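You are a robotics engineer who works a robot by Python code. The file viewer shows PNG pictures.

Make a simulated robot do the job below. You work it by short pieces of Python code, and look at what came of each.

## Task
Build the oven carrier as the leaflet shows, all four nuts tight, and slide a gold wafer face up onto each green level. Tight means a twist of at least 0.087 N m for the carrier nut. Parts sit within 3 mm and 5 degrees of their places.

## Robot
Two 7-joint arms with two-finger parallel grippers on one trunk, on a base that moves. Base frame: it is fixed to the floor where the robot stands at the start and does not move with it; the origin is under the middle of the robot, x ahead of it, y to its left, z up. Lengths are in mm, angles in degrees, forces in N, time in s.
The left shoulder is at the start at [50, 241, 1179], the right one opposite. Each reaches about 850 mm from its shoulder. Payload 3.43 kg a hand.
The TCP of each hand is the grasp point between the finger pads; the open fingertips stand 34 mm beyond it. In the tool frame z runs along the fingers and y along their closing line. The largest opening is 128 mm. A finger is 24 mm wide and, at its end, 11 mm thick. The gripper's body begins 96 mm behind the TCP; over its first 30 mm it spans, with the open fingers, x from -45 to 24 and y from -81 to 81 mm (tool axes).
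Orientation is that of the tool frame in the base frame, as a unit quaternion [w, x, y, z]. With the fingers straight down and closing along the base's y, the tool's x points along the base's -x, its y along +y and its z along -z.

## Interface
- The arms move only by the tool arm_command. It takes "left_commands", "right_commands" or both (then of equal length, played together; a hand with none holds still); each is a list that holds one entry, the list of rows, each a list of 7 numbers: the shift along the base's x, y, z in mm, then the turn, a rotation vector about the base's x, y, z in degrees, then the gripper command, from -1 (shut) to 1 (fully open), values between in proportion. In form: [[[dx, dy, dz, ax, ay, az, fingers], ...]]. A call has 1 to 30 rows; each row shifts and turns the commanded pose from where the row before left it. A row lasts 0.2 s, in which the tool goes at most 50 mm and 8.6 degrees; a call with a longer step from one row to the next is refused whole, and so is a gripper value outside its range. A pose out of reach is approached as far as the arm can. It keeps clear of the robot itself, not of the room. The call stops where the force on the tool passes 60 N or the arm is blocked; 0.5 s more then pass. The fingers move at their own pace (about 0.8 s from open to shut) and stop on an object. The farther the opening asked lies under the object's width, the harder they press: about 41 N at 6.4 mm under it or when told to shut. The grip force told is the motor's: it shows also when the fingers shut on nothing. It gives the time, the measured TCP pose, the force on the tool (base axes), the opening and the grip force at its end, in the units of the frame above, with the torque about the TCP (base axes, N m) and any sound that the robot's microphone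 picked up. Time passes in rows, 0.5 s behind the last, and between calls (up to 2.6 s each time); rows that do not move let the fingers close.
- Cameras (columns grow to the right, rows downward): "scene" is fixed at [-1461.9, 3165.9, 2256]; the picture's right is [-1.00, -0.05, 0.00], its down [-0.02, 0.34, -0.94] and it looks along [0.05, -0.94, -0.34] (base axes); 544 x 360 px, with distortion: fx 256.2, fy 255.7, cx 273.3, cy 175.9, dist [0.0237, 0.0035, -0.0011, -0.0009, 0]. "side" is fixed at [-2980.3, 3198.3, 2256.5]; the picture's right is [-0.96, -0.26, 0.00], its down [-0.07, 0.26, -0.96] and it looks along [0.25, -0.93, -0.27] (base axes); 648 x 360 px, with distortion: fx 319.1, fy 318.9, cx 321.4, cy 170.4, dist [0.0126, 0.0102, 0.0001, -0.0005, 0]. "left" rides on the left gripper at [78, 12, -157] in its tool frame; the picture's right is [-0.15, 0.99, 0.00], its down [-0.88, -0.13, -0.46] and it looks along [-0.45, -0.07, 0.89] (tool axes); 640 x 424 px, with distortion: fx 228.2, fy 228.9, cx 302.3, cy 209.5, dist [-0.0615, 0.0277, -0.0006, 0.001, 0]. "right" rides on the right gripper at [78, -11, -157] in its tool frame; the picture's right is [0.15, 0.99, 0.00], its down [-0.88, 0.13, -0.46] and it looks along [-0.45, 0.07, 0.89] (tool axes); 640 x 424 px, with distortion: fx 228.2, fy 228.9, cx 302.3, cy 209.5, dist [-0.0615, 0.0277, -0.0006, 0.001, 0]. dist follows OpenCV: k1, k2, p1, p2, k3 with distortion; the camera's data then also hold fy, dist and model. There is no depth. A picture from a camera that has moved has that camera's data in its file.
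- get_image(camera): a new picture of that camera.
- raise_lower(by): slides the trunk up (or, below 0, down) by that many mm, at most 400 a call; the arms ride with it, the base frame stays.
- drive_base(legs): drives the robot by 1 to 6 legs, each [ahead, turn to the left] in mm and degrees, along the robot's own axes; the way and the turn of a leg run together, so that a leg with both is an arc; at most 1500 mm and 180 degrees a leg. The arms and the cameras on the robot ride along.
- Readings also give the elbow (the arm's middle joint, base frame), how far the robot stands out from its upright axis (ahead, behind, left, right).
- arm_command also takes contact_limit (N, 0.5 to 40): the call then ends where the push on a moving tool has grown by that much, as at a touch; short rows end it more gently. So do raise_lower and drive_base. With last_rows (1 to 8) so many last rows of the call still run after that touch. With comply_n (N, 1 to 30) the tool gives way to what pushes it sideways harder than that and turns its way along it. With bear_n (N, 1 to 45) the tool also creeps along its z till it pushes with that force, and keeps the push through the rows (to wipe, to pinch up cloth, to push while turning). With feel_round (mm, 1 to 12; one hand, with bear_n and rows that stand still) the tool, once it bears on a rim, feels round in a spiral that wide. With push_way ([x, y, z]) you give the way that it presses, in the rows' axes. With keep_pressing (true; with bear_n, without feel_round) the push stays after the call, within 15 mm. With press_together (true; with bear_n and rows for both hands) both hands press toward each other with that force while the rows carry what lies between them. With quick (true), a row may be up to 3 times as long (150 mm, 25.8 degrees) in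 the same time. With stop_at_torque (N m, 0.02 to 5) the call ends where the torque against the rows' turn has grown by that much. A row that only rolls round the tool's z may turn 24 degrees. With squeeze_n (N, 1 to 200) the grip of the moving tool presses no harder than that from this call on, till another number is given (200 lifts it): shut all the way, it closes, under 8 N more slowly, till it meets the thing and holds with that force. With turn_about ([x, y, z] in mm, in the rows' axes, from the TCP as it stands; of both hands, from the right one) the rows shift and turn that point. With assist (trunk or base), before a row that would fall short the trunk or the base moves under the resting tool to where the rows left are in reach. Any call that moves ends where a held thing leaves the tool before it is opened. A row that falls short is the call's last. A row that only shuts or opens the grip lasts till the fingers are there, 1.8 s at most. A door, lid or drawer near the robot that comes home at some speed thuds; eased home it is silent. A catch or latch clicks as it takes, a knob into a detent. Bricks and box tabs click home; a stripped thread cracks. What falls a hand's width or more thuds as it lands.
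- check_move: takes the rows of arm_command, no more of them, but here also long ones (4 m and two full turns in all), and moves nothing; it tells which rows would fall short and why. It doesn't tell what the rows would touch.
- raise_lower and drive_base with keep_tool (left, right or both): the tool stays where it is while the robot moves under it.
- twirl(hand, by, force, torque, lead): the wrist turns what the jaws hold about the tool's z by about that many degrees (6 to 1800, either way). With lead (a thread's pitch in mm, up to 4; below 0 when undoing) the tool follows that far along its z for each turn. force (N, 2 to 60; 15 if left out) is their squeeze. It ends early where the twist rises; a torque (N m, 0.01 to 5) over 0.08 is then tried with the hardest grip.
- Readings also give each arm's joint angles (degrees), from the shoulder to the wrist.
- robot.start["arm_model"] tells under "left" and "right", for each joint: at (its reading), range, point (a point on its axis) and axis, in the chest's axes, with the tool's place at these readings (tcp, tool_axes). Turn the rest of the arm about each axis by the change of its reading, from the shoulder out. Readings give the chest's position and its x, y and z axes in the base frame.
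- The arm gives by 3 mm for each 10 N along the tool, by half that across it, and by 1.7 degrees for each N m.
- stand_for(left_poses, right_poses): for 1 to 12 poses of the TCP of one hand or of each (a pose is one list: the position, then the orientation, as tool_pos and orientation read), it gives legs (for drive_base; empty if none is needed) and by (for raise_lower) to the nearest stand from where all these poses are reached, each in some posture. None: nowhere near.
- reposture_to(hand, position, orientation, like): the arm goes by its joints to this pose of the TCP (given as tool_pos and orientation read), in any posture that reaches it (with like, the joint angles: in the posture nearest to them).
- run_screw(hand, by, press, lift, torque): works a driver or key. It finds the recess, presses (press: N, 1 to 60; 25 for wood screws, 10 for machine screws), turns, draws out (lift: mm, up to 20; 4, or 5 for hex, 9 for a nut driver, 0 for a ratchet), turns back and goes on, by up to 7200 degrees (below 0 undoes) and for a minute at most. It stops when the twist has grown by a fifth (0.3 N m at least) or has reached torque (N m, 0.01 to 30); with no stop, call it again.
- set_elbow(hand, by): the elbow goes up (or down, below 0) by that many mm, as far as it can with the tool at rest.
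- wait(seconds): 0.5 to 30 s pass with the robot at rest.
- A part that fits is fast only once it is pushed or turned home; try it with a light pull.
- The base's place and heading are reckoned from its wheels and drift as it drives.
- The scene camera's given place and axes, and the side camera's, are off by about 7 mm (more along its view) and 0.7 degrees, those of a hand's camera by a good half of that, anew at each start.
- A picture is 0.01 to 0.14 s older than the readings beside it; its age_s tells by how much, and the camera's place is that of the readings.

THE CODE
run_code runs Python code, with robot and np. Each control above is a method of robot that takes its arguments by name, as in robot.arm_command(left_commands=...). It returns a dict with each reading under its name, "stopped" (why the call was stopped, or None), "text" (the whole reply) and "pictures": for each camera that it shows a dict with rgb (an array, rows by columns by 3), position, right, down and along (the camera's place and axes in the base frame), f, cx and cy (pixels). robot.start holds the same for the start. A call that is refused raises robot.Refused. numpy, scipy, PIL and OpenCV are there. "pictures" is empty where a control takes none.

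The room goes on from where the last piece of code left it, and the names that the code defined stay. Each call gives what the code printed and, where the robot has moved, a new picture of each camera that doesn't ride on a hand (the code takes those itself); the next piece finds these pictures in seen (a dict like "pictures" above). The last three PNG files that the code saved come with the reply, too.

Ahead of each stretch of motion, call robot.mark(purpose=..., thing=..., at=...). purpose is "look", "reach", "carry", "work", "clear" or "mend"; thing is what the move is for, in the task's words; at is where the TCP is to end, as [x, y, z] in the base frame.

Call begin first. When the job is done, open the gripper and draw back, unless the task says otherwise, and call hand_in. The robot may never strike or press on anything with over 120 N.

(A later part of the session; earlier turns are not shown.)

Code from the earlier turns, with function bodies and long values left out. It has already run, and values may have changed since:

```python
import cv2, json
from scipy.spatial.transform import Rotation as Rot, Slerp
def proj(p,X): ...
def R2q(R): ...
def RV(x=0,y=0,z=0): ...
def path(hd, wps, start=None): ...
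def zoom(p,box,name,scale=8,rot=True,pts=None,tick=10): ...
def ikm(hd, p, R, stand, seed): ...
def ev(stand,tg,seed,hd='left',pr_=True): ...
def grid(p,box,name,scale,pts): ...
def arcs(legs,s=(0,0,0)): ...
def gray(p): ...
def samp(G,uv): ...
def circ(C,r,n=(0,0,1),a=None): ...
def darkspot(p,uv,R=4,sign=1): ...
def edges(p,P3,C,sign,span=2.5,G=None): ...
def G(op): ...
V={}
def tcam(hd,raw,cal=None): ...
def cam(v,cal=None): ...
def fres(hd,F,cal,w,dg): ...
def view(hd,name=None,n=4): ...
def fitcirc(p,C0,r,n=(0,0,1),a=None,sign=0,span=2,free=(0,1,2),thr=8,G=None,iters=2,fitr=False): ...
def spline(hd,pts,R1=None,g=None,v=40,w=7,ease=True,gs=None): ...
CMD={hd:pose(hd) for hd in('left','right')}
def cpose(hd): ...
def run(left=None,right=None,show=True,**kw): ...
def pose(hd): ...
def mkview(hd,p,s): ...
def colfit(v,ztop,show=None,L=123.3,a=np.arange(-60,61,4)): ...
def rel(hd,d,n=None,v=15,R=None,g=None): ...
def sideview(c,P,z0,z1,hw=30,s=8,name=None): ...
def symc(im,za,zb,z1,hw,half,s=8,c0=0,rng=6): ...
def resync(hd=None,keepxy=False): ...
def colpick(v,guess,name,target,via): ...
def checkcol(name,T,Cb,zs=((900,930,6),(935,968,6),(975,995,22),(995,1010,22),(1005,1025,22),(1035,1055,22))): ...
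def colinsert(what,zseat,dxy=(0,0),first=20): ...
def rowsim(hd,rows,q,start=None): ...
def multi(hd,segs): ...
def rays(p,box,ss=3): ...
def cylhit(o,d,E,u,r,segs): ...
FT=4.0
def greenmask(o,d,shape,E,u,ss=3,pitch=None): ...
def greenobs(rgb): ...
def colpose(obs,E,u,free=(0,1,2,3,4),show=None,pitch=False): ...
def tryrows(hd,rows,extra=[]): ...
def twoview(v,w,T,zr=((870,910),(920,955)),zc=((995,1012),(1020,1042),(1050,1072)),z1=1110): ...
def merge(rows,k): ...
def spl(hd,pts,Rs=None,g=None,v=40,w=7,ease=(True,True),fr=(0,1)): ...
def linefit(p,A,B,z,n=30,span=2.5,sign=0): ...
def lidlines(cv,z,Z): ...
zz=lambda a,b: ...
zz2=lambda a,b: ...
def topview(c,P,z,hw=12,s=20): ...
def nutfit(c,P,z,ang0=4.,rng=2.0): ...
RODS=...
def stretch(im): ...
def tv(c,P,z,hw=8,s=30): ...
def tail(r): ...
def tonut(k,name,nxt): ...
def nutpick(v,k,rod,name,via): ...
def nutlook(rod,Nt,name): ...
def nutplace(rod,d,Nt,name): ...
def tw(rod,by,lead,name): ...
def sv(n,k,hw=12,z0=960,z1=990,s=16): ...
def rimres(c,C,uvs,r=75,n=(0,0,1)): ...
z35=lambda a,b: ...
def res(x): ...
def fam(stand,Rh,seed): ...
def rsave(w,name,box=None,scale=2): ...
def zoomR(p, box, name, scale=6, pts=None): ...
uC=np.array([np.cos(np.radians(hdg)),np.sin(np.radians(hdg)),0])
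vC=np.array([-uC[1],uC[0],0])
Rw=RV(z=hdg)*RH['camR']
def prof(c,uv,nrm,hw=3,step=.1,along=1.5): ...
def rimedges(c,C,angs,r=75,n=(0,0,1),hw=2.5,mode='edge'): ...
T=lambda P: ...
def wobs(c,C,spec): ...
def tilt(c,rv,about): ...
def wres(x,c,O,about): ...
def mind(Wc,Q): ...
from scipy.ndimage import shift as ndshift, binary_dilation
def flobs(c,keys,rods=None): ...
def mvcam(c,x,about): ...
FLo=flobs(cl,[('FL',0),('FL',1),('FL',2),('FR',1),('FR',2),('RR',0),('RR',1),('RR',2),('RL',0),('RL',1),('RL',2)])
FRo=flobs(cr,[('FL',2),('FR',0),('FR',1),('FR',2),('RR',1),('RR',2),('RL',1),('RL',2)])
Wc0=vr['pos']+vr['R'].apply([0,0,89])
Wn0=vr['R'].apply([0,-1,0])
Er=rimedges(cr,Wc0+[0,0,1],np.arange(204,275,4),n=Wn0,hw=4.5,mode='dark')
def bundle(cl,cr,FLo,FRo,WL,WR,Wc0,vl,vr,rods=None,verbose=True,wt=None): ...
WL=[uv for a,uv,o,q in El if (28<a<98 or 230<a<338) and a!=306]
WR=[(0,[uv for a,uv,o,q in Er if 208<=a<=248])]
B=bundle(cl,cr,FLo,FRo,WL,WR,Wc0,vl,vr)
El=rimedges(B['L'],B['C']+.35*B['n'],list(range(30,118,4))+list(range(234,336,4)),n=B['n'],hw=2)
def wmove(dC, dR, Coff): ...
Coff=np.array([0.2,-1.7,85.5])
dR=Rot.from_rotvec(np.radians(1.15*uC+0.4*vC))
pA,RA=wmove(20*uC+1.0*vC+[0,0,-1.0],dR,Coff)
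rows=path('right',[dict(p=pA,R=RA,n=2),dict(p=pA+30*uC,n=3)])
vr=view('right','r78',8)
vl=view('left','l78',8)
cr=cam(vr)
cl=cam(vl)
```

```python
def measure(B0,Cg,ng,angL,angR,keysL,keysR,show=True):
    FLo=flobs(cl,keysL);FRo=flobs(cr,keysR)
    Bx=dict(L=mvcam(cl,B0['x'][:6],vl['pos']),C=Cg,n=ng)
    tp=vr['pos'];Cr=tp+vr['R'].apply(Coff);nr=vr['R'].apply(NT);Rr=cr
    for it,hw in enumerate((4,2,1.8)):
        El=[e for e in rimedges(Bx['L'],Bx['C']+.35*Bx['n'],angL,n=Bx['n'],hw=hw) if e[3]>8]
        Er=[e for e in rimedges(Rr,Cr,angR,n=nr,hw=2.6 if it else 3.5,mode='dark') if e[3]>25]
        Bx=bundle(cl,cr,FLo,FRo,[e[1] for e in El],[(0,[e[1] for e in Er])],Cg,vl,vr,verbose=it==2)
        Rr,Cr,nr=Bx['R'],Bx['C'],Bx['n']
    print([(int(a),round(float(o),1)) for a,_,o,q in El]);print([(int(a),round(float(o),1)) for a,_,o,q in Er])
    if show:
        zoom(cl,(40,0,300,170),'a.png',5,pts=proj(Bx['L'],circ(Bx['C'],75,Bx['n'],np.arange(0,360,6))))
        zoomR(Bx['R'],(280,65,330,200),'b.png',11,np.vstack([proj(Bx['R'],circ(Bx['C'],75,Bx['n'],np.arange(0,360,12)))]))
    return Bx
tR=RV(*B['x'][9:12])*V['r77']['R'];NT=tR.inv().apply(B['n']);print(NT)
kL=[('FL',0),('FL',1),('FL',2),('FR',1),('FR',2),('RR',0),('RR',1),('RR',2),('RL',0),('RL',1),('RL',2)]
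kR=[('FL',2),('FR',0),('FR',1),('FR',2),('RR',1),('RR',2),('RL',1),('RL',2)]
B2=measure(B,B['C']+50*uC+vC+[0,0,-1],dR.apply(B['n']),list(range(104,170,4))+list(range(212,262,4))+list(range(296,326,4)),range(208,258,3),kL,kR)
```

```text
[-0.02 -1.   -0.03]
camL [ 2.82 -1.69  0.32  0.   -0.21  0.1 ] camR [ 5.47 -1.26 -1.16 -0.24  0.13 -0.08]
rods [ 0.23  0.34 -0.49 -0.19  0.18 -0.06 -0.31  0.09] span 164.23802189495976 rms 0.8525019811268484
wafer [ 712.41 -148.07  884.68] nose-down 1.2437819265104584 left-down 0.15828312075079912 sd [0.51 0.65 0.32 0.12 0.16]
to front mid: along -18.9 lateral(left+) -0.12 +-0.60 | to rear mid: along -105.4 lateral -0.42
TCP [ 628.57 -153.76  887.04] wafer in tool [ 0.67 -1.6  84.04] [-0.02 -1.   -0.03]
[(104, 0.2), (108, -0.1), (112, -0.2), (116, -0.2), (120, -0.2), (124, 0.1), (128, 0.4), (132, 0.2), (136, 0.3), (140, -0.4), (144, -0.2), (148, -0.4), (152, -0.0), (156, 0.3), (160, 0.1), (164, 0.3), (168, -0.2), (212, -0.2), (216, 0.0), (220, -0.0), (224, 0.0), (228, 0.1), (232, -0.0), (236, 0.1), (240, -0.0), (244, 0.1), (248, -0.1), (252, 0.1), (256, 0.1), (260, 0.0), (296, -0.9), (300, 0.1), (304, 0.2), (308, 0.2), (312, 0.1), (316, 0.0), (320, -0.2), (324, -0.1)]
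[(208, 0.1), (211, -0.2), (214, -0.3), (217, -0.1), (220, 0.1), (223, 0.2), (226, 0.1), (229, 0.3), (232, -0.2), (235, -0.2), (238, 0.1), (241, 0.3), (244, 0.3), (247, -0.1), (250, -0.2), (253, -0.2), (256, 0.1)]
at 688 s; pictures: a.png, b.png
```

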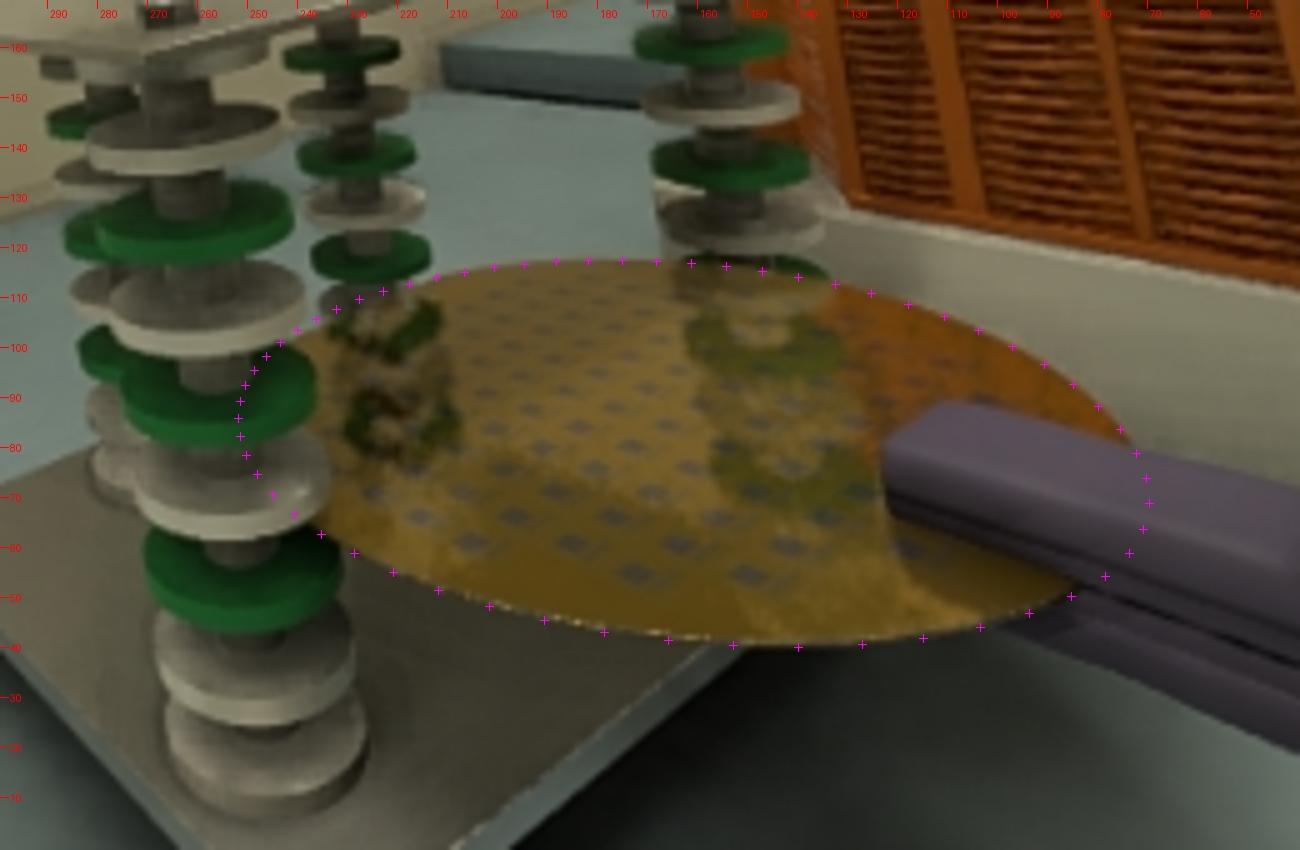

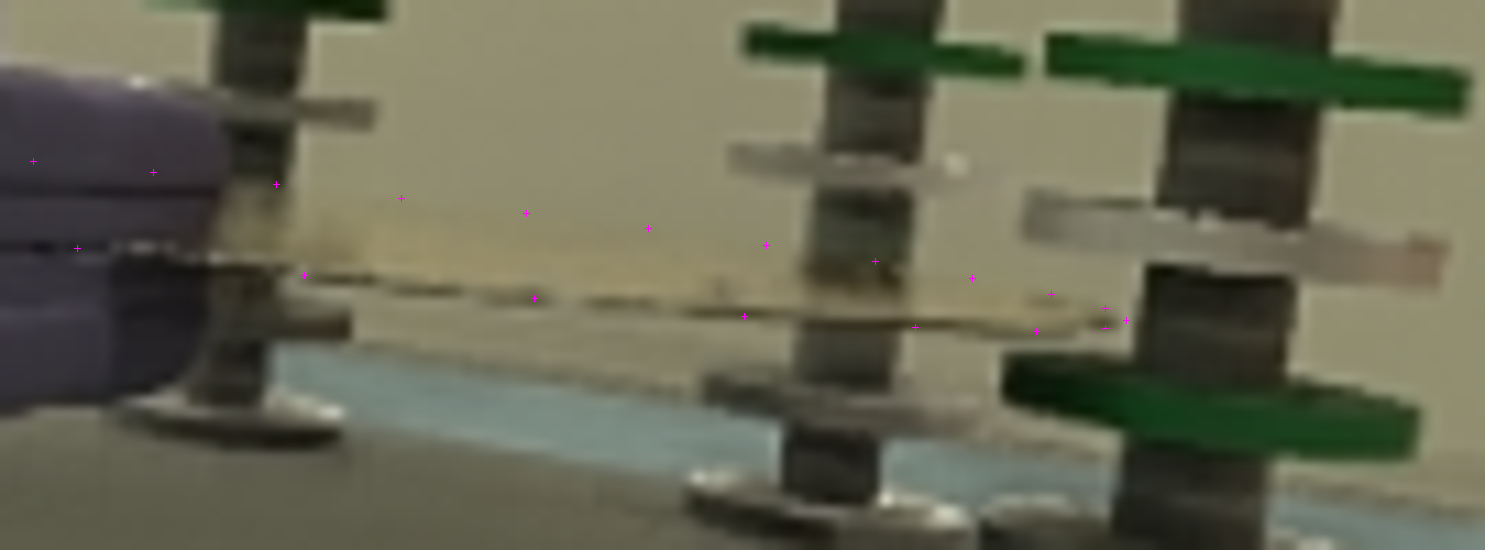

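```python
p,R=pose('right')
rows=path('right',[dict(p=p+24*uC+.2*vC+[0,0,-.5],n=3),dict(p=p+34.3*uC+.3*vC+[0,0,-1.8],n=2),dict(p=p+34.4*uC+.3*vC+[0,0,-3.8],n=2)])
r=run(right=rows,contact_limit=3)
vr=view('right','r79',8); vl=view('left','l79',8); cr=cam(vr); cl=cam(vl)
Coff=np.array([0.5,-1.6,84.5])
kR2=[('FL',2),('FR',1),('FR',2),('RR',1),('RR',2),('RL',1),('RL',2)]
B3=measure(B2,B2['C']+34.4*uC+.3*vC+[0,0,-3.8],B2['n'],list(range(124,170,4))+list(range(212,250,4))+list(range(284,326,4)),range(208,250,3),kL,kR2)
```

```text
t 690.1 stopped: None
  right [658.1, -151.4, 884.1] err [-0.45 -0.98  0.3 ] [-0.03  0.08  0.19] F [0.5, -0.1, 0.3] M [0.02, 0.0, 0.0] op 0.0 gf 36.9
camL [ 2.65 -1.39  0.48 -0.01 -0.22  0.06] camR [ 4.   -0.39 -0.55 -0.16  0.14  0.02]
rods [ 0.61  0.08 -0.56 -0.07  0.07  0.07 -0.42  0.02] span 164.4391256504084 rms 1.4151380656768193
wafer [ 747.37 -146.49  881.21] nose-down 1.102036517483367 left-down 0.23697167481242018 sd [0.57 0.7  0.38 0.16 0.19]
to front mid: along 16.2 lateral(left+) -1.11 +-0.69 | to rear mid: along -70.6 lateral -1.29
TCP [ 662.1  -151.79  883.55] wafer in tool [ 1.22 -1.61 85.44] [-0.02 -1.   -0.03]
[(124, -0.1), (128, 0.0), (132, -0.0), (136, -0.5), (140, 0.1), (144, 0.3), (148, -0.1), (152, 0.2), (156, 0.3), (160, 0.1), (164, -0.2), (168, -0.2), (212, -0.1), (216, -0.2), (220, 0.1), (224, 0.2), (228, 0.1), (232, 0.2), (236, 0.0), (240, -0.3), (244, -0.2), (248, -0.7), (284, 0.0), (288, 0.2), (292, 0.4), (296, -0.0), (300, 0.1), (304, 0.2), (308, 0.2), (312, 0.1), (316, 0.0), (320, -0.1), (324, -1.2)]
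[(208, -0.2), (211, -0.1), (214, -0.2), (217, -0.1), (220, 0.2), (223, 0.1), (226, 0.1), (229, -0.5), (232, -0.4), (235, -0.0), (238, 0.1), (241, 0.3), (244, 0.3), (247, 0.1)]
at 690 s; pictures: scene, side, a.png, b.png
```

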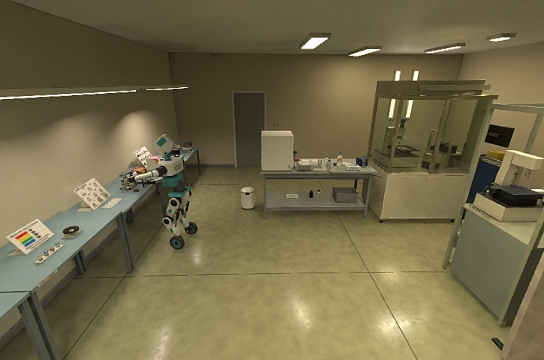

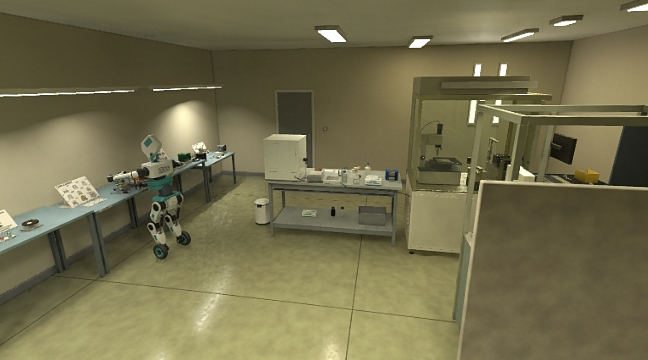

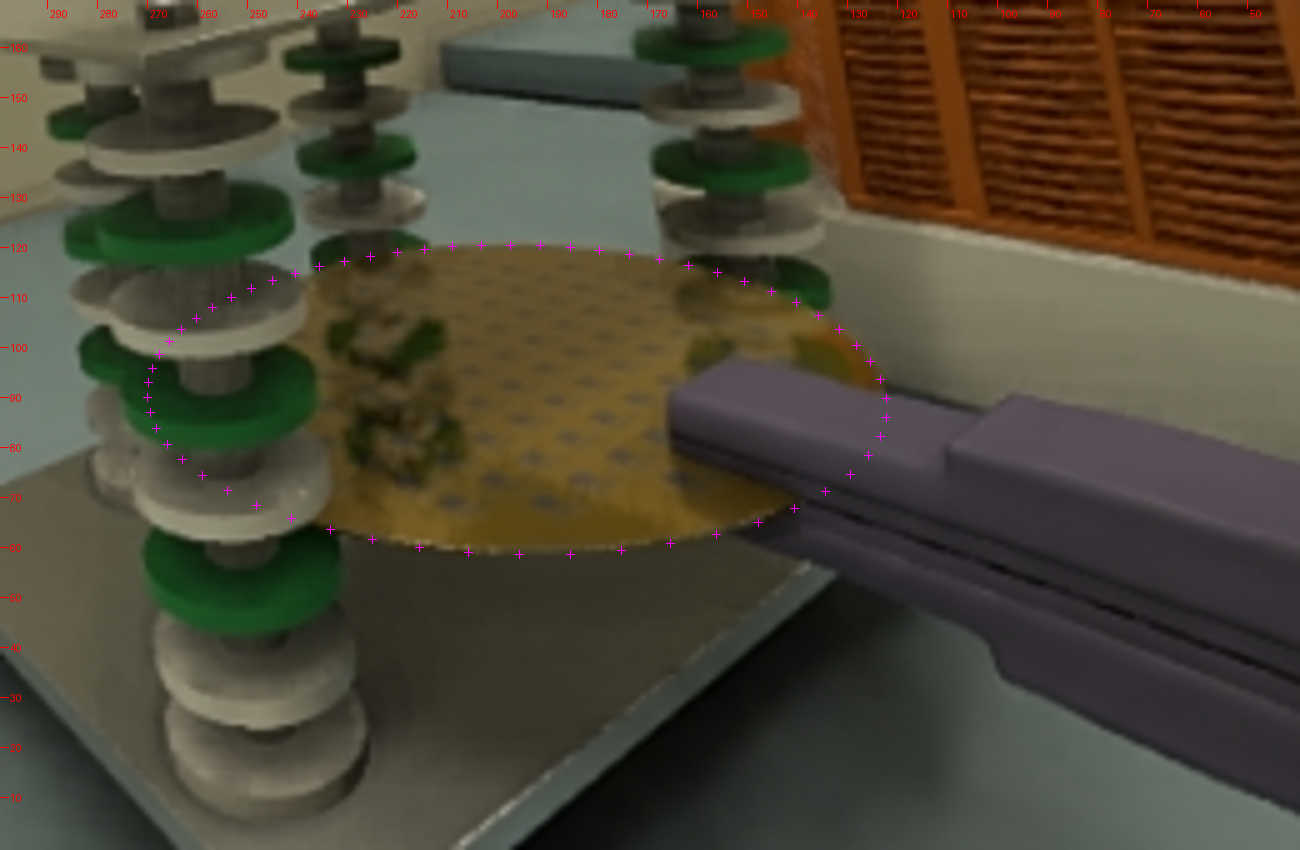

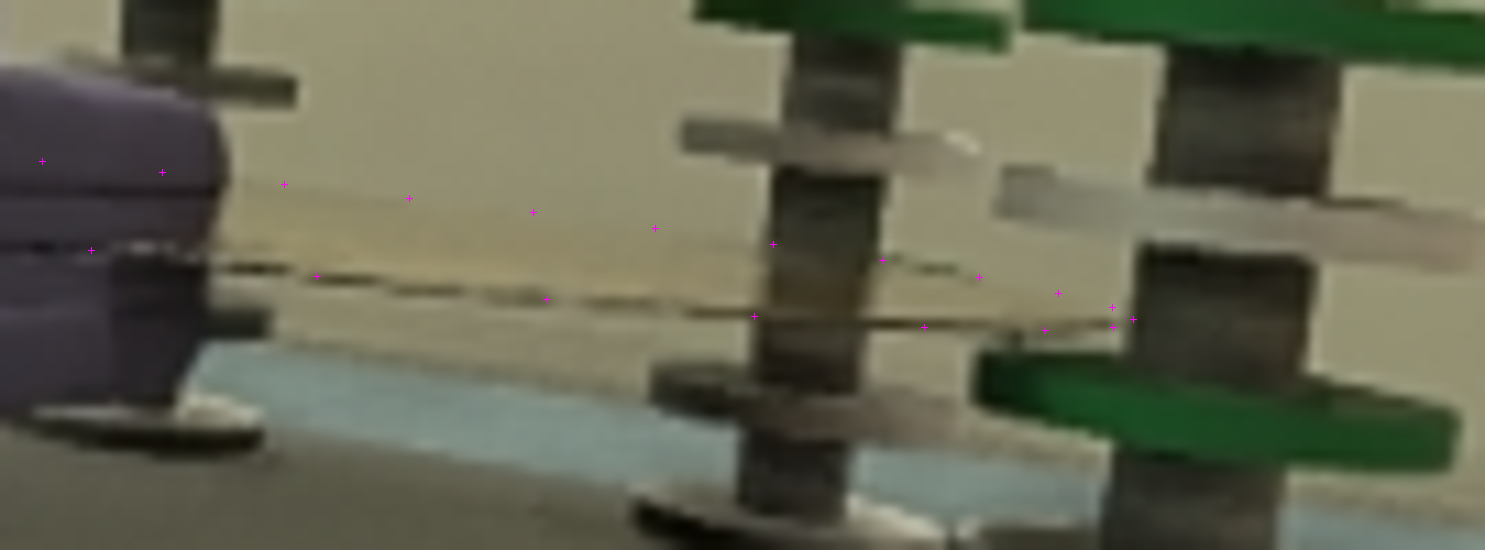

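```python
robot.mark(purpose='clear',thing='gold wafer on the lowest green level',at=list(map(float,pose('right')[0]-45*uC)))
r=run(right=[[0,0,0,0,0,0,G(14.5)]])
vr=view('right','r80',8); vl=view('left','l80',8); cr=cam(vr); cl=cam(vl)
def measure2(B0,Cg,angL,angR,keysL,keysR,show=True):
    FLo=flobs(cl,keysL);FRo=flobs(cr,keysR);n=np.array([0,0,1.])
    Bx=bundle(cl,cr,FLo,FRo,[],[],Cg,vl,vr,verbose=False);Bx['C']=Cg;Bx['n']=n
    for it,hw in enumerate((3,2,1.8)):
        El=[e for e in rimedges(Bx['L'],Bx['C']+.35*Bx['n'],angL,n=Bx['n'],hw=hw) if e[3]>8]
        Er=[e for e in rimedges(Bx['R'],Bx['C'],angR,n=Bx['n'],hw=2.6 if it else 3.2,mode='dark') if e[3]>25] if len(angR) else []
        Bx=bundle(cl,cr,FLo,FRo,[e[1] for e in El],[(0,[e[1] for e in Er])],Cg,vl,vr,verbose=it==2)
    print([(int(a),round(float(o),1)) for a,_,o,q in El]);print([(int(a),round(float(o),1)) for a,_,o,q in Er])
    if show:
        zoom(cl,(80,30,300,200),'a.png',6,pts=proj(Bx['L'],circ(Bx['C'],75,Bx['n'],np.arange(0,360,6))))
        zoomR(Bx['R'],(275,65,335,200),'b.png',11,np.vstack([proj(Bx['R'],circ(Bx['C'],75,Bx['n'],np.arange(0,360,12)))]))
    return Bx
kL2=[k for k in kL if k not in(('RR',0),('RL',0))]
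B4=measure2(B3,np.array([747,-145.4,879.4]),list(range(124,170,4))+list(range(212,246,4))+list(range(284,322,4)),range(208,244,3),kL2,kR2)
```

```text
t 690.8 stopped: None
  right [656.9, -151.7, 883.7] err [-1.65 -1.28 -0.1 ] [-0.03  0.08  0.19] F [0.14, 0.06, -0.29] M [0.01, -0.01, 0.01] op 14.2 gf 0.0
camL [ 2.83 -1.82  0.32 -0.01 -0.21  0.09] camR [ 6.4  -0.06 -1.83 -0.18  0.02  0.06]
rods [ 0.22  0.23 -0.36 -0.16  0.11 -0.06 -0.31  0.1 ] span 164.23804743391278 rms 1.02690406821894
wafer [ 747.3  -146.85  879.21] nose-down -0.03442891978767822 left-down 0.153576520251035 sd [0.62 0.72 0.41 0.17 0.21]
to front mid: along 16.0 lateral(left+) -1.43 +-0.71 | to rear mid: along -70.6 lateral -1.68
TCP [ 663.3  -151.76  881.87] wafer in tool [ 1.58 -1.07 84.16] [-0.02 -1.   -0.04]
[(124, -0.4), (128, -0.1), (132, 0.2), (136, -0.3), (140, -0.0), (144, -0.0), (148, 0.1), (152, 0.2), (156, 0.5), (160, -0.0), (164, -0.0), (168, -0.2), (228, -0.7), (232, 1.1), (236, -0.1), (240, 0.1), (244, -0.3), (284, 0.1), (288, 0.1), (292, 0.1), (296, 0.1), (300, 0.2), (304, 0.2), (308, -0.3), (312, -0.2), (316, -0.2), (320, -0.1)]
[(208, -0.0), (211, 0.3), (214, -0.1), (217, 0.2), (220, -0.2), (223, 0.1), (226, 0.3), (229, -0.7), (232, -1.0), (235, -0.1), (238, 0.1), (241, 0.2)]
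at 691 s; pictures: scene, side, a.png, b.png
```

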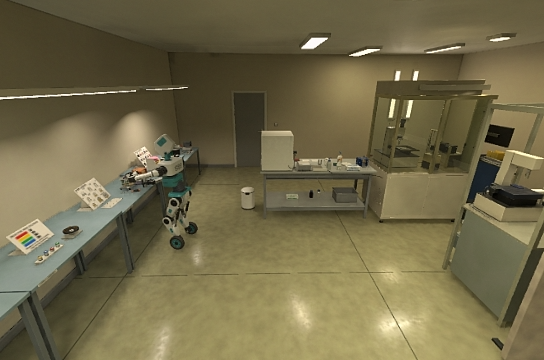

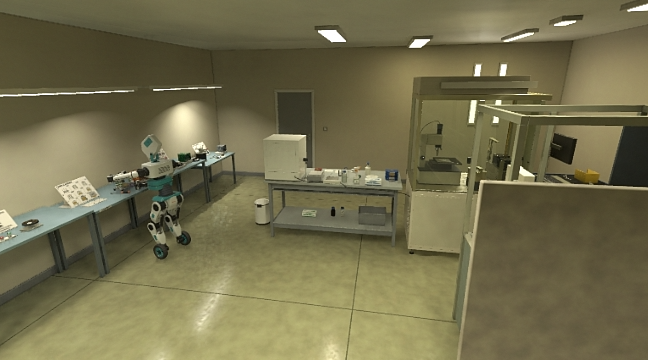

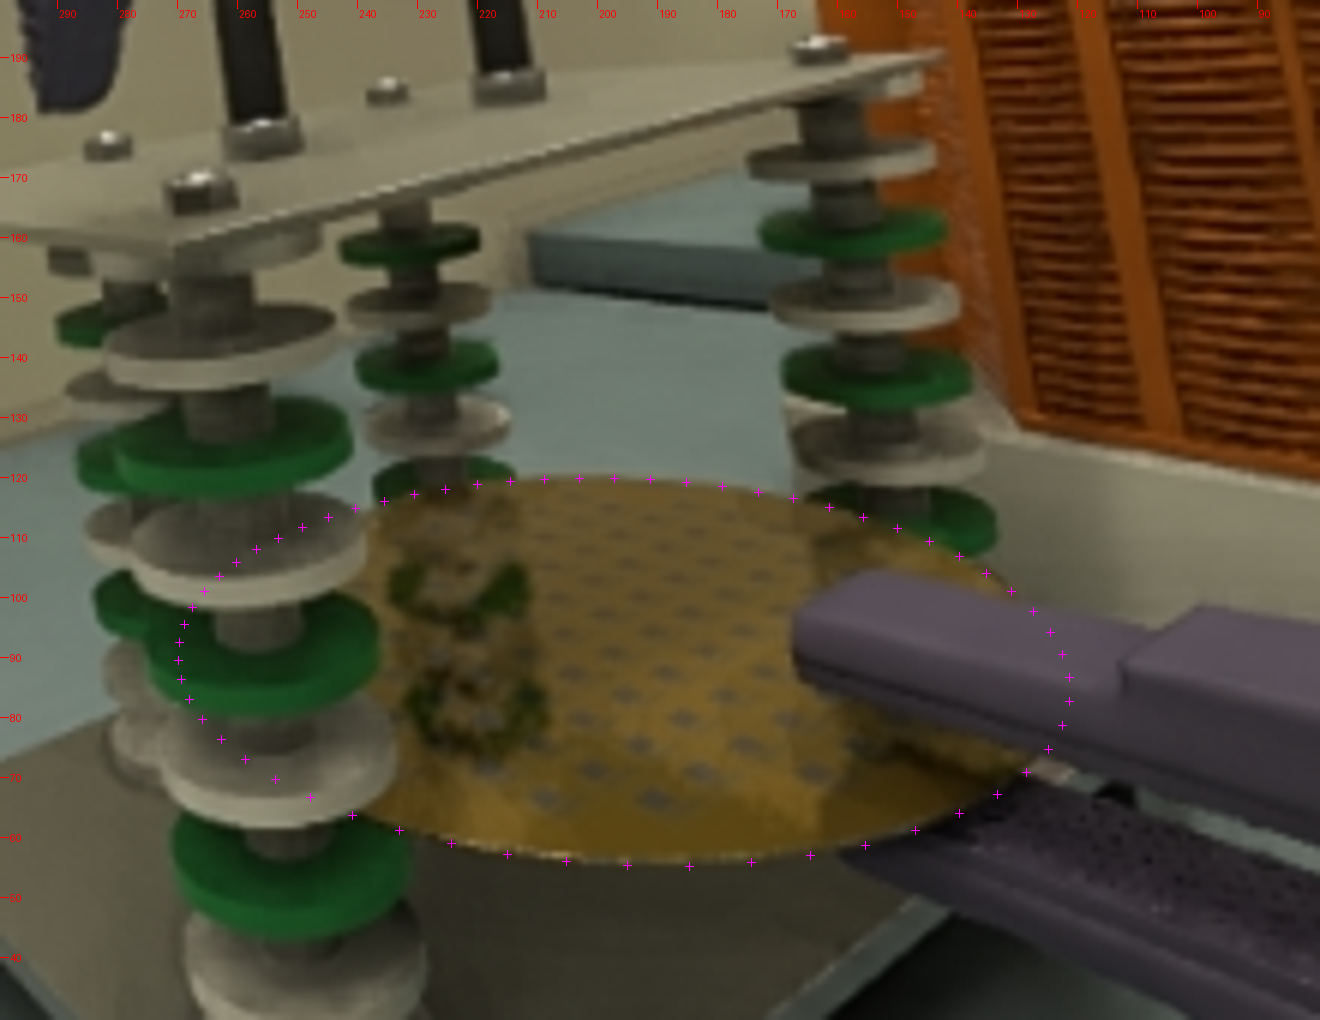

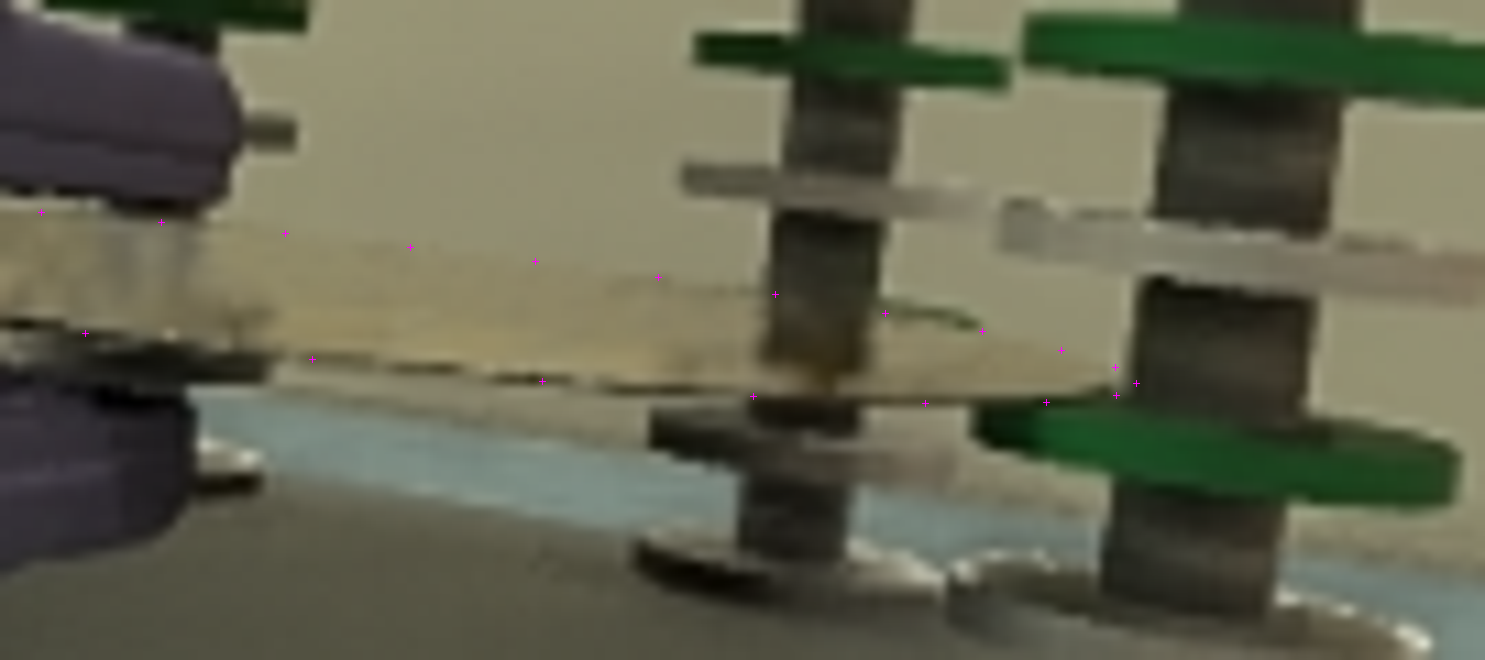

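```python
Rg=Rot.from_rotvec(np.radians(0.55*uC+0.7*vC))*Rw
W2=np.array([729,-400.7,917.2+29.05])+.4*vC
pa=W2-121*uC+[0,0,.1]
p,R=pose('right')
robot.mark(purpose='reach',thing='gold wafer (middle of the cassette)',at=list(map(float,pa+30*uC)))
r0=path('right',[dict(p=p-8*uC+[0,0,.3],n=1),dict(p=p-26*uC+[0,0,1.0],n=1)])
CMDs=CMD['right'];CMD['right']=(p-26*uC+[0,0,1.0],R)
r1=spl('right',[p-48*uC+[0,-2,3],np.array([585,-205,903]),np.array([570,-320,935]),pa-26*uC+[0,6,0],pa],Rg,G(14.5),v=40,ease=(False,True),fr=(.15,.85))
CMD['right']=CMDs
rows=r0+r1
print(np.round(p+np.cumsum(np.array(rows)[:,:3],0),1))
t=tryrows('right',rows,[list(30*uC)+[0,0,0,G(14.5)],list(-160*uC)+[0,0,0,-1]]);print(t)
```

```text
[[ 650.6 -151.   884.1]
 [ 632.6 -152.3  884.8]
 [ 601.2 -164.1  890. ]
 [ 587.6 -195.2  900. ]
 [ 580.  -228.3  910.3]
 [ 574.3 -261.8  920.7]
 [ 570.8 -295.9  929.9]
 [ 570.2 -330.8  936.8]
 [ 572.5 -365.8  941.9]
 [ 579.4 -400.4  946.1]
 [ 597.6 -408.5  946.4]
 [ 608.3 -409.1  946.4]]
every row is in reach
at 691 s; pictures: scene, side
```

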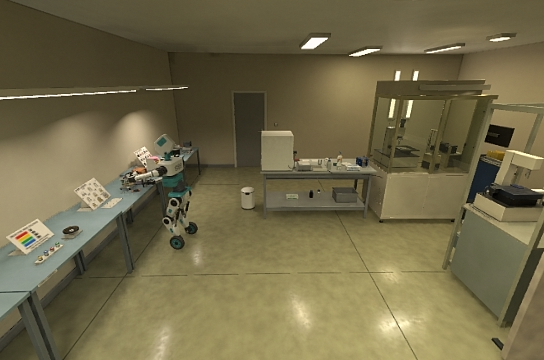

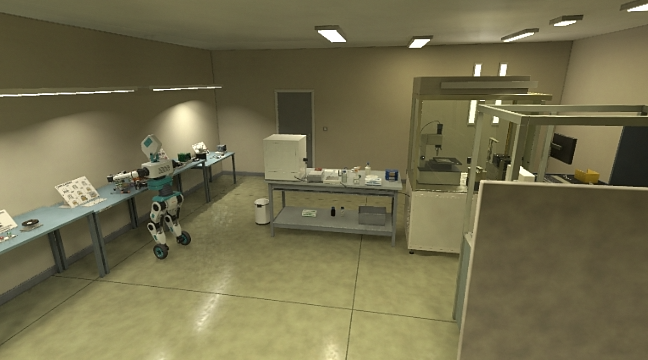

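```python
def leave_to(pa,Rg,zs,g=G(14.5)):
    p,R=pose('right')
    r0=path('right',[dict(p=p-10*uC+[0,0,.2],n=1),dict(p=p-34*uC+[0,0,.6],n=1)])
    CMDs=CMD['right'];CMD['right']=(p-34*uC+[0,0,.6],R)
    r1=spl('right',[p-54*uC+[0,-2,1.5],np.array([585,-205,zs[0]]),np.array([570,-320,zs[1]]),pa-26*uC+[0,6,0],pa],Rg,g,v=40,ease=(False,True),fr=(.15,.85))
    CMD['right']=CMDs
    return r0+r1
rows=leave_to(pa,Rg,(900,935))
t=tryrows('right',rows);print(t)
if t.startswith('every'):
    r=run(right=rows)
    vr=view('right','r81',8); vl=view('left','l81',8); cr=cam(vr); cl=cam(vl)
    pts=np.vstack([proj(cr,circ(np.array([727,-400.7,z]),75,(0,0,1),np.arange(0,360,10))) for z in (945.7,974.7)])
    zoomR(cr,(240,75,340,240),'a.png',8,pts)
    zoom(cl,(80,30,300,200),'b.png',6,pts=proj(B4['L'],circ(B4['C'],75,B4['n'],np.arange(0,360,6))))
```

```text
every row is in reach
t 693.6 stopped: None
  right [606.6, -408.6, 946.4] err [-1.69  0.46  0.05] [ 0.22 -0.08 -0.08] F [0.3, -0.7, 0.5] M [0.04, -0.03, 0.03] op 14.2 gf 0.0
at 694 s; pictures: scene, side, a.png, b.png
```

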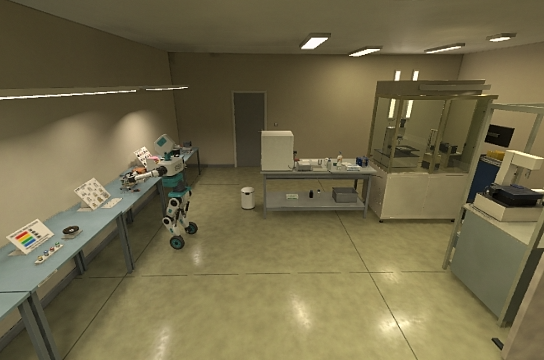

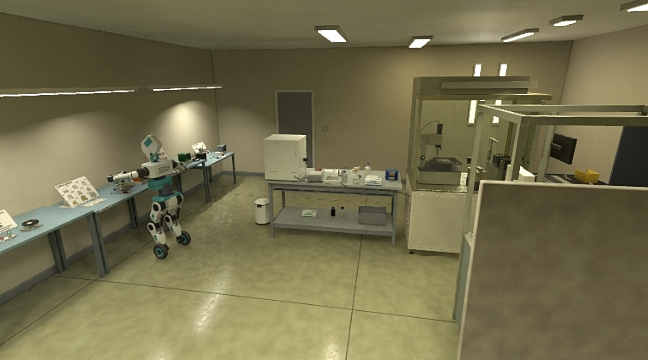

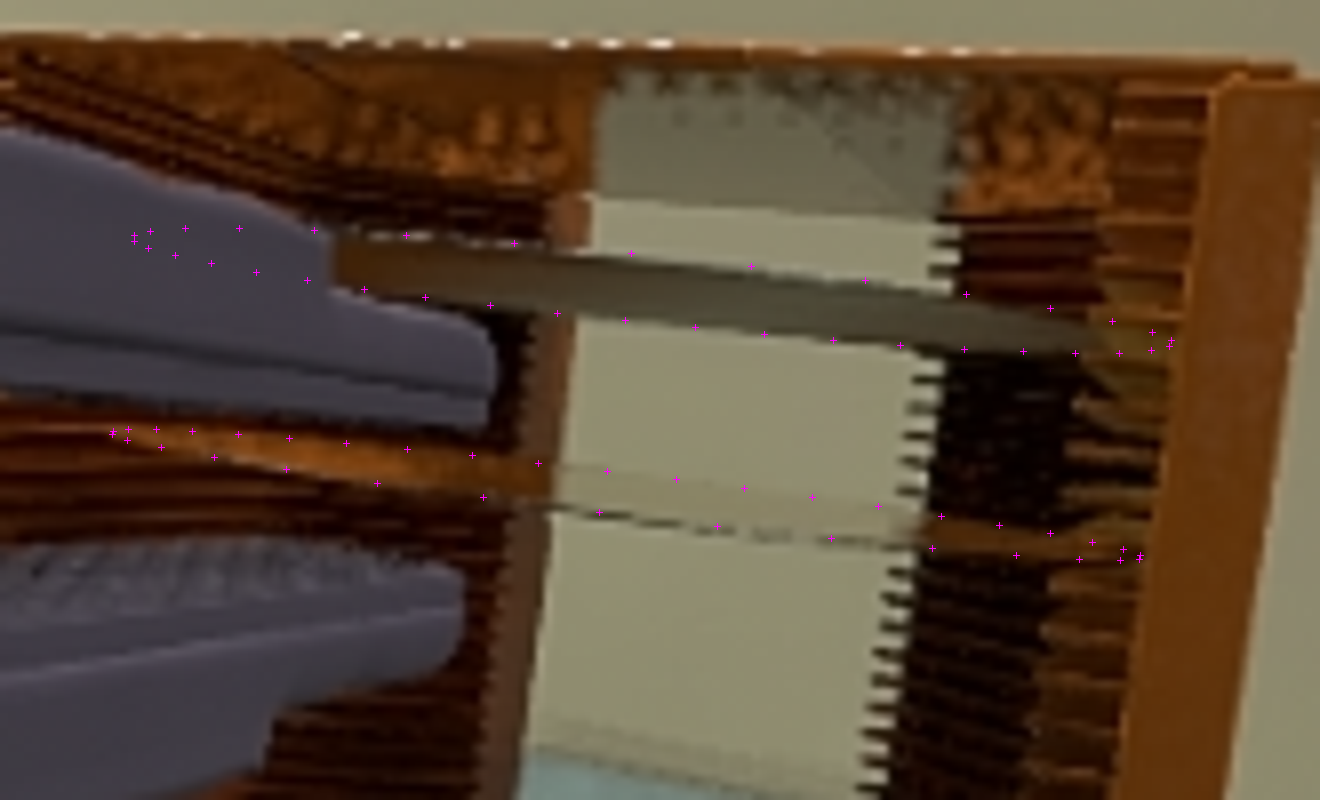

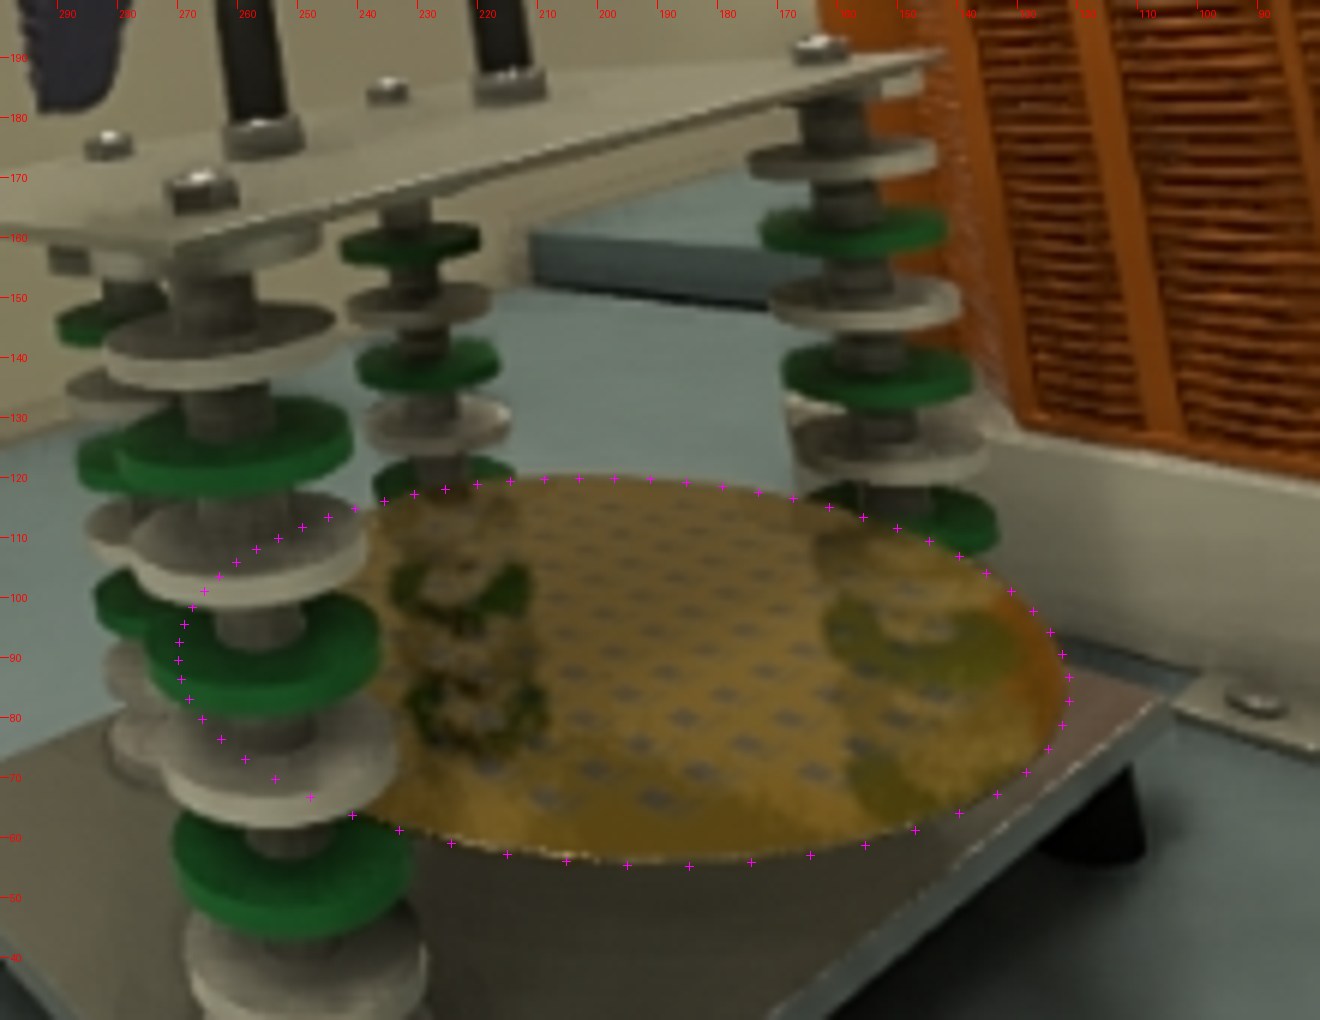

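```python
def takewafer(nm,d,lev):
    global vr,cr
    r=run(right=rel('right',d,n=4),contact_limit=3)
    if r['stopped']: return
    vr=view('right',nm+'a',4); cr=cam(vr); zoomR(cr,(255,80,335,225),'a.png',8)
    r=run(right=[[0,0,0,0,0,0,-1]])
    F=np.array(r['right_mean force']);M=np.array(r['right_moment'])
    vr=view('right',nm+'b',4); cr=cam(vr); zoomR(cr,(255,80,335,225),'b.png',8)
    if np.linalg.norm(F)>2.5 or np.linalg.norm(M)>.2: print('load');return
    robot.mark(purpose='carry',thing='gold wafer to the %s green level'%('middle','top')[lev-1],at=[658,-150.5,882.+30*lev])
    r=run(right=rel('right',-100*uC,n=10),contact_limit=4)
    vr=view('right',nm+'c',6); cr=cam(vr); zoomR(cr,(255,80,335,225),'c.png',8)
takewafer('r82',31*uC,1)
```

```text
t 695.1 stopped: None
  right [637.5, -406.5, 947.1] err [-1.71  0.31  0.75] [ 0.11 -0.08 -0.2 ] F [0.3, 0.2, 0.8] M [0.02, -0.03, 0.02] op 14.2 gf 0.0
t 696.0 stopped: None
  right [637.4, -406.4, 947.0] err [-1.81  0.41  0.65] [ 0.11 -0.08 -0.2 ] F [0.2, -0.03, 0.12] M [0.0, 0.01, 0.02] op 0.0 gf 38.2
t 701.0 stopped: None
  right [538.0, -413.9, 947.1] err [-1.47  0.15  0.75] [ 0.11 -0.08 -0.2 ] F [0.7, -0.2, -0.7] M [0.0, 0.01, 0.01] op 0.0 gf 38.1
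at 701 s; pictures: scene, side, a.png, b.png, c.png
```

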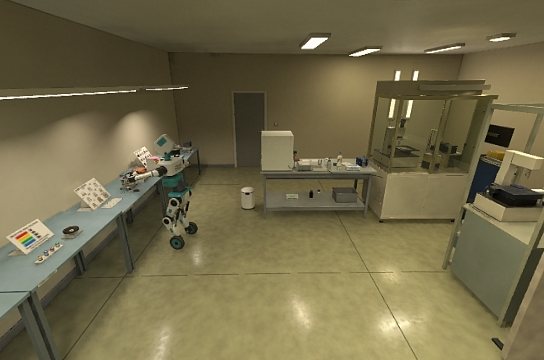

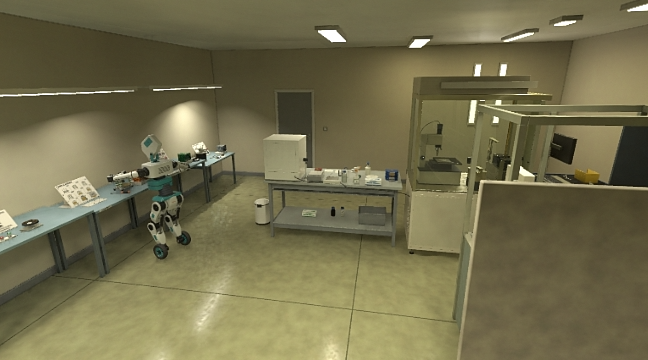

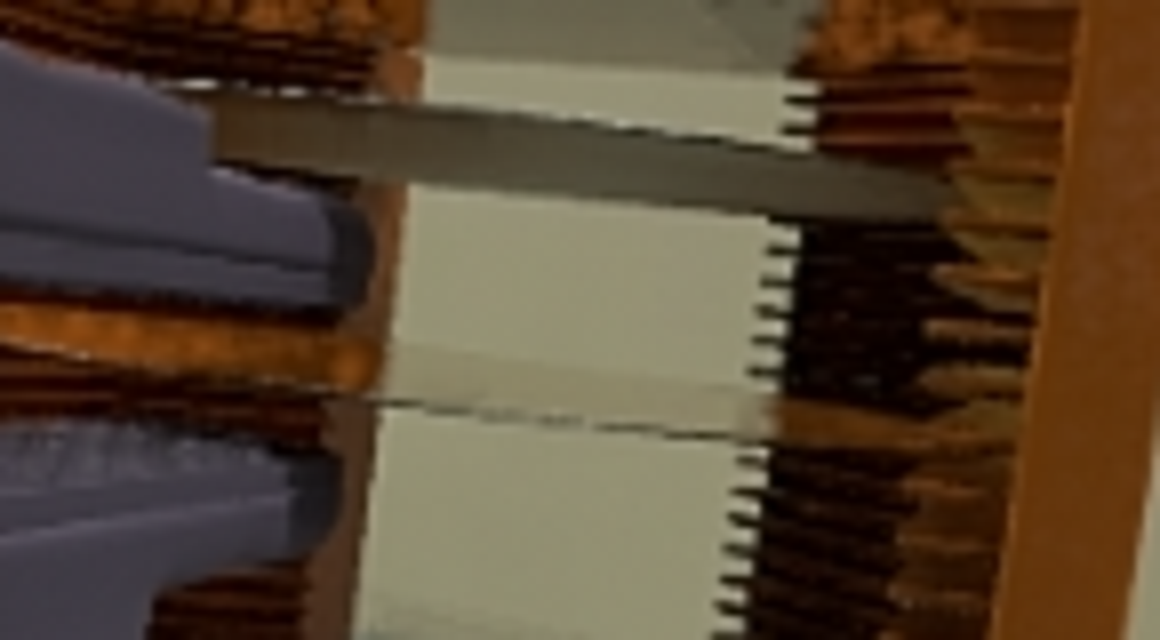

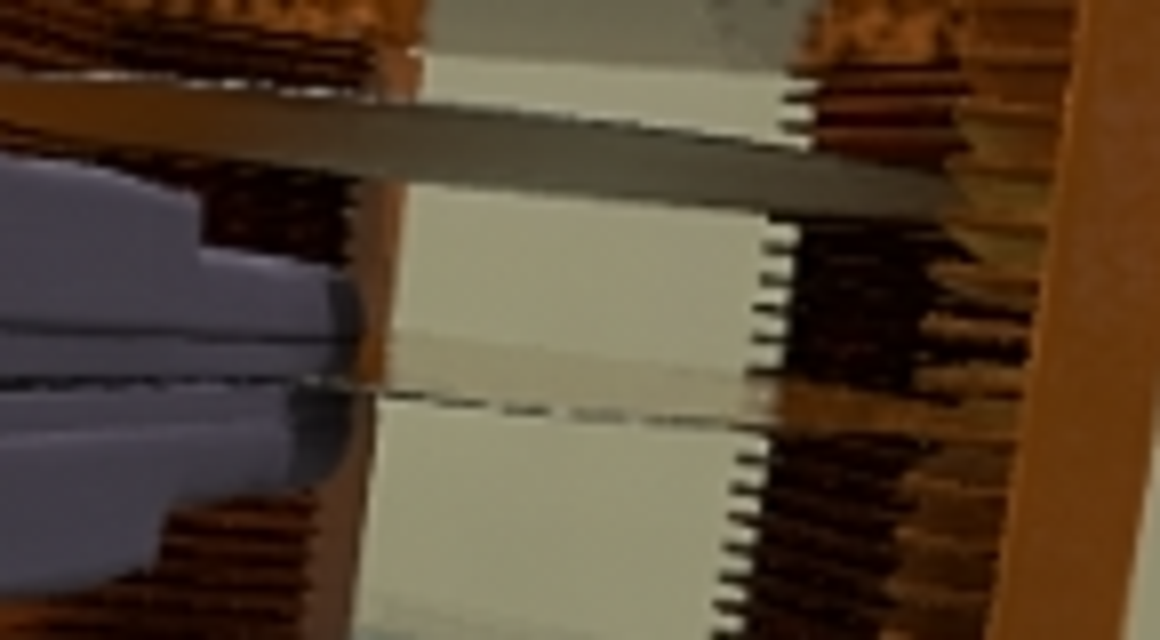

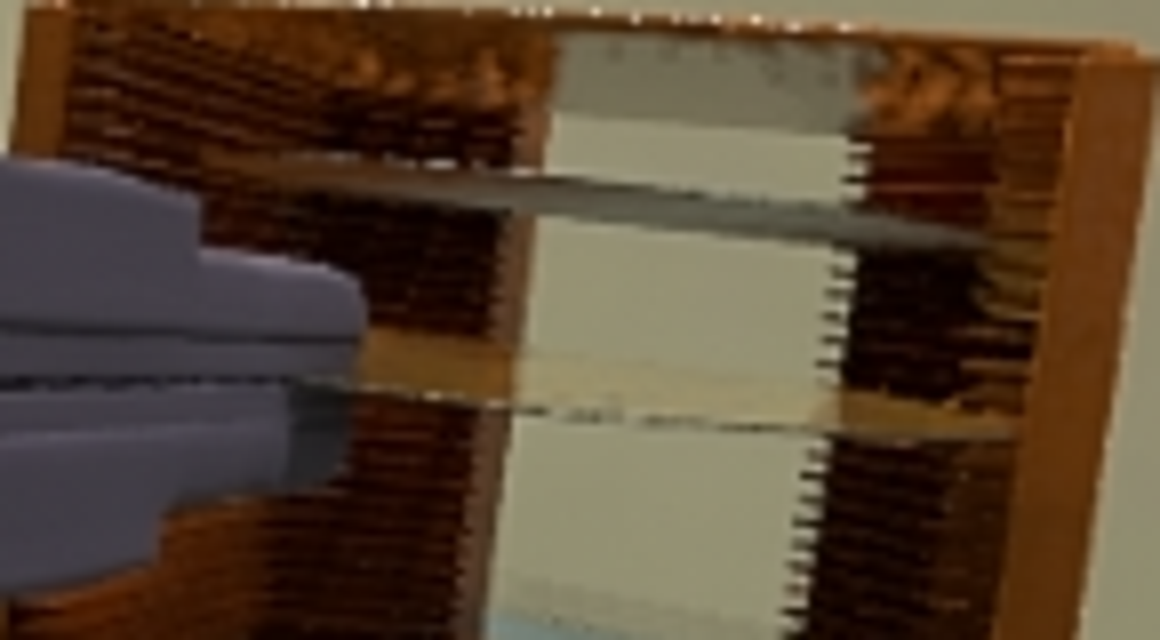

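```python
Rl=Rot.from_rotvec(np.radians(1.2*uC+1.65*vC))*Rw
def carry(lev,nm,Rl,zoff=0):
    global vr,vl,cr,cl
    p1,_=pose('right');pre=np.array([589.4,-155.7,885.7+30*lev+zoff])
    dz=p1[2]-pre[2]
    pts=[p1-35*uC+[0,1,0],p1-60*uC+[0,25,0],np.array([480,-320,p1[2]-.18*dz]),np.array([508,-212,p1[2]-.68*dz]),pre-32*uC+[0,-4,1.2],pre]
    rows=spl('right',pts,Rl,v=36,fr=(.2,.9))
    P=p1+np.cumsum(np.array(rows)[:,:3],0);Wc=P+90*uC
    print(len(rows),[round(mind(Wc,np.array(q)),1) for q in([661,-322],[660,-310],[671,-480],[737.2,-228.6],[725.4,-64.6])])
    t=tryrows('right',rows,[list(70*uC)+[0,0,0,-1]]);print(t)
    if t.startswith('every'):
        r=run(right=rows)
        vr=view('right',nm,8); vl=view('left','l'+nm[1:],8); cr=cam(vr); cl=cam(vl)
        zoom(cl,(0,0,300,200),'a.png',5)
        zoomR(cr,(240,40,385,215),'b.png',8)
carry(1,'r83',Rl)
```

```text
13 [np.float64(16.3), np.float64(14.5), np.float64(16.6), np.float64(23.4), np.float64(21.4)]
every row is in reach
t 704.1 stopped: None
  right [588.6, -155.4, 914.2] err [-0.8  0.3 -1.5] [-0.11 -0.09 -0.25] F [0.0, 0.2, 0.2] M [0.0, 0.03, -0.01] op 0.0 gf 38.8
at 704 s; pictures: scene, side, a.png, b.png
```

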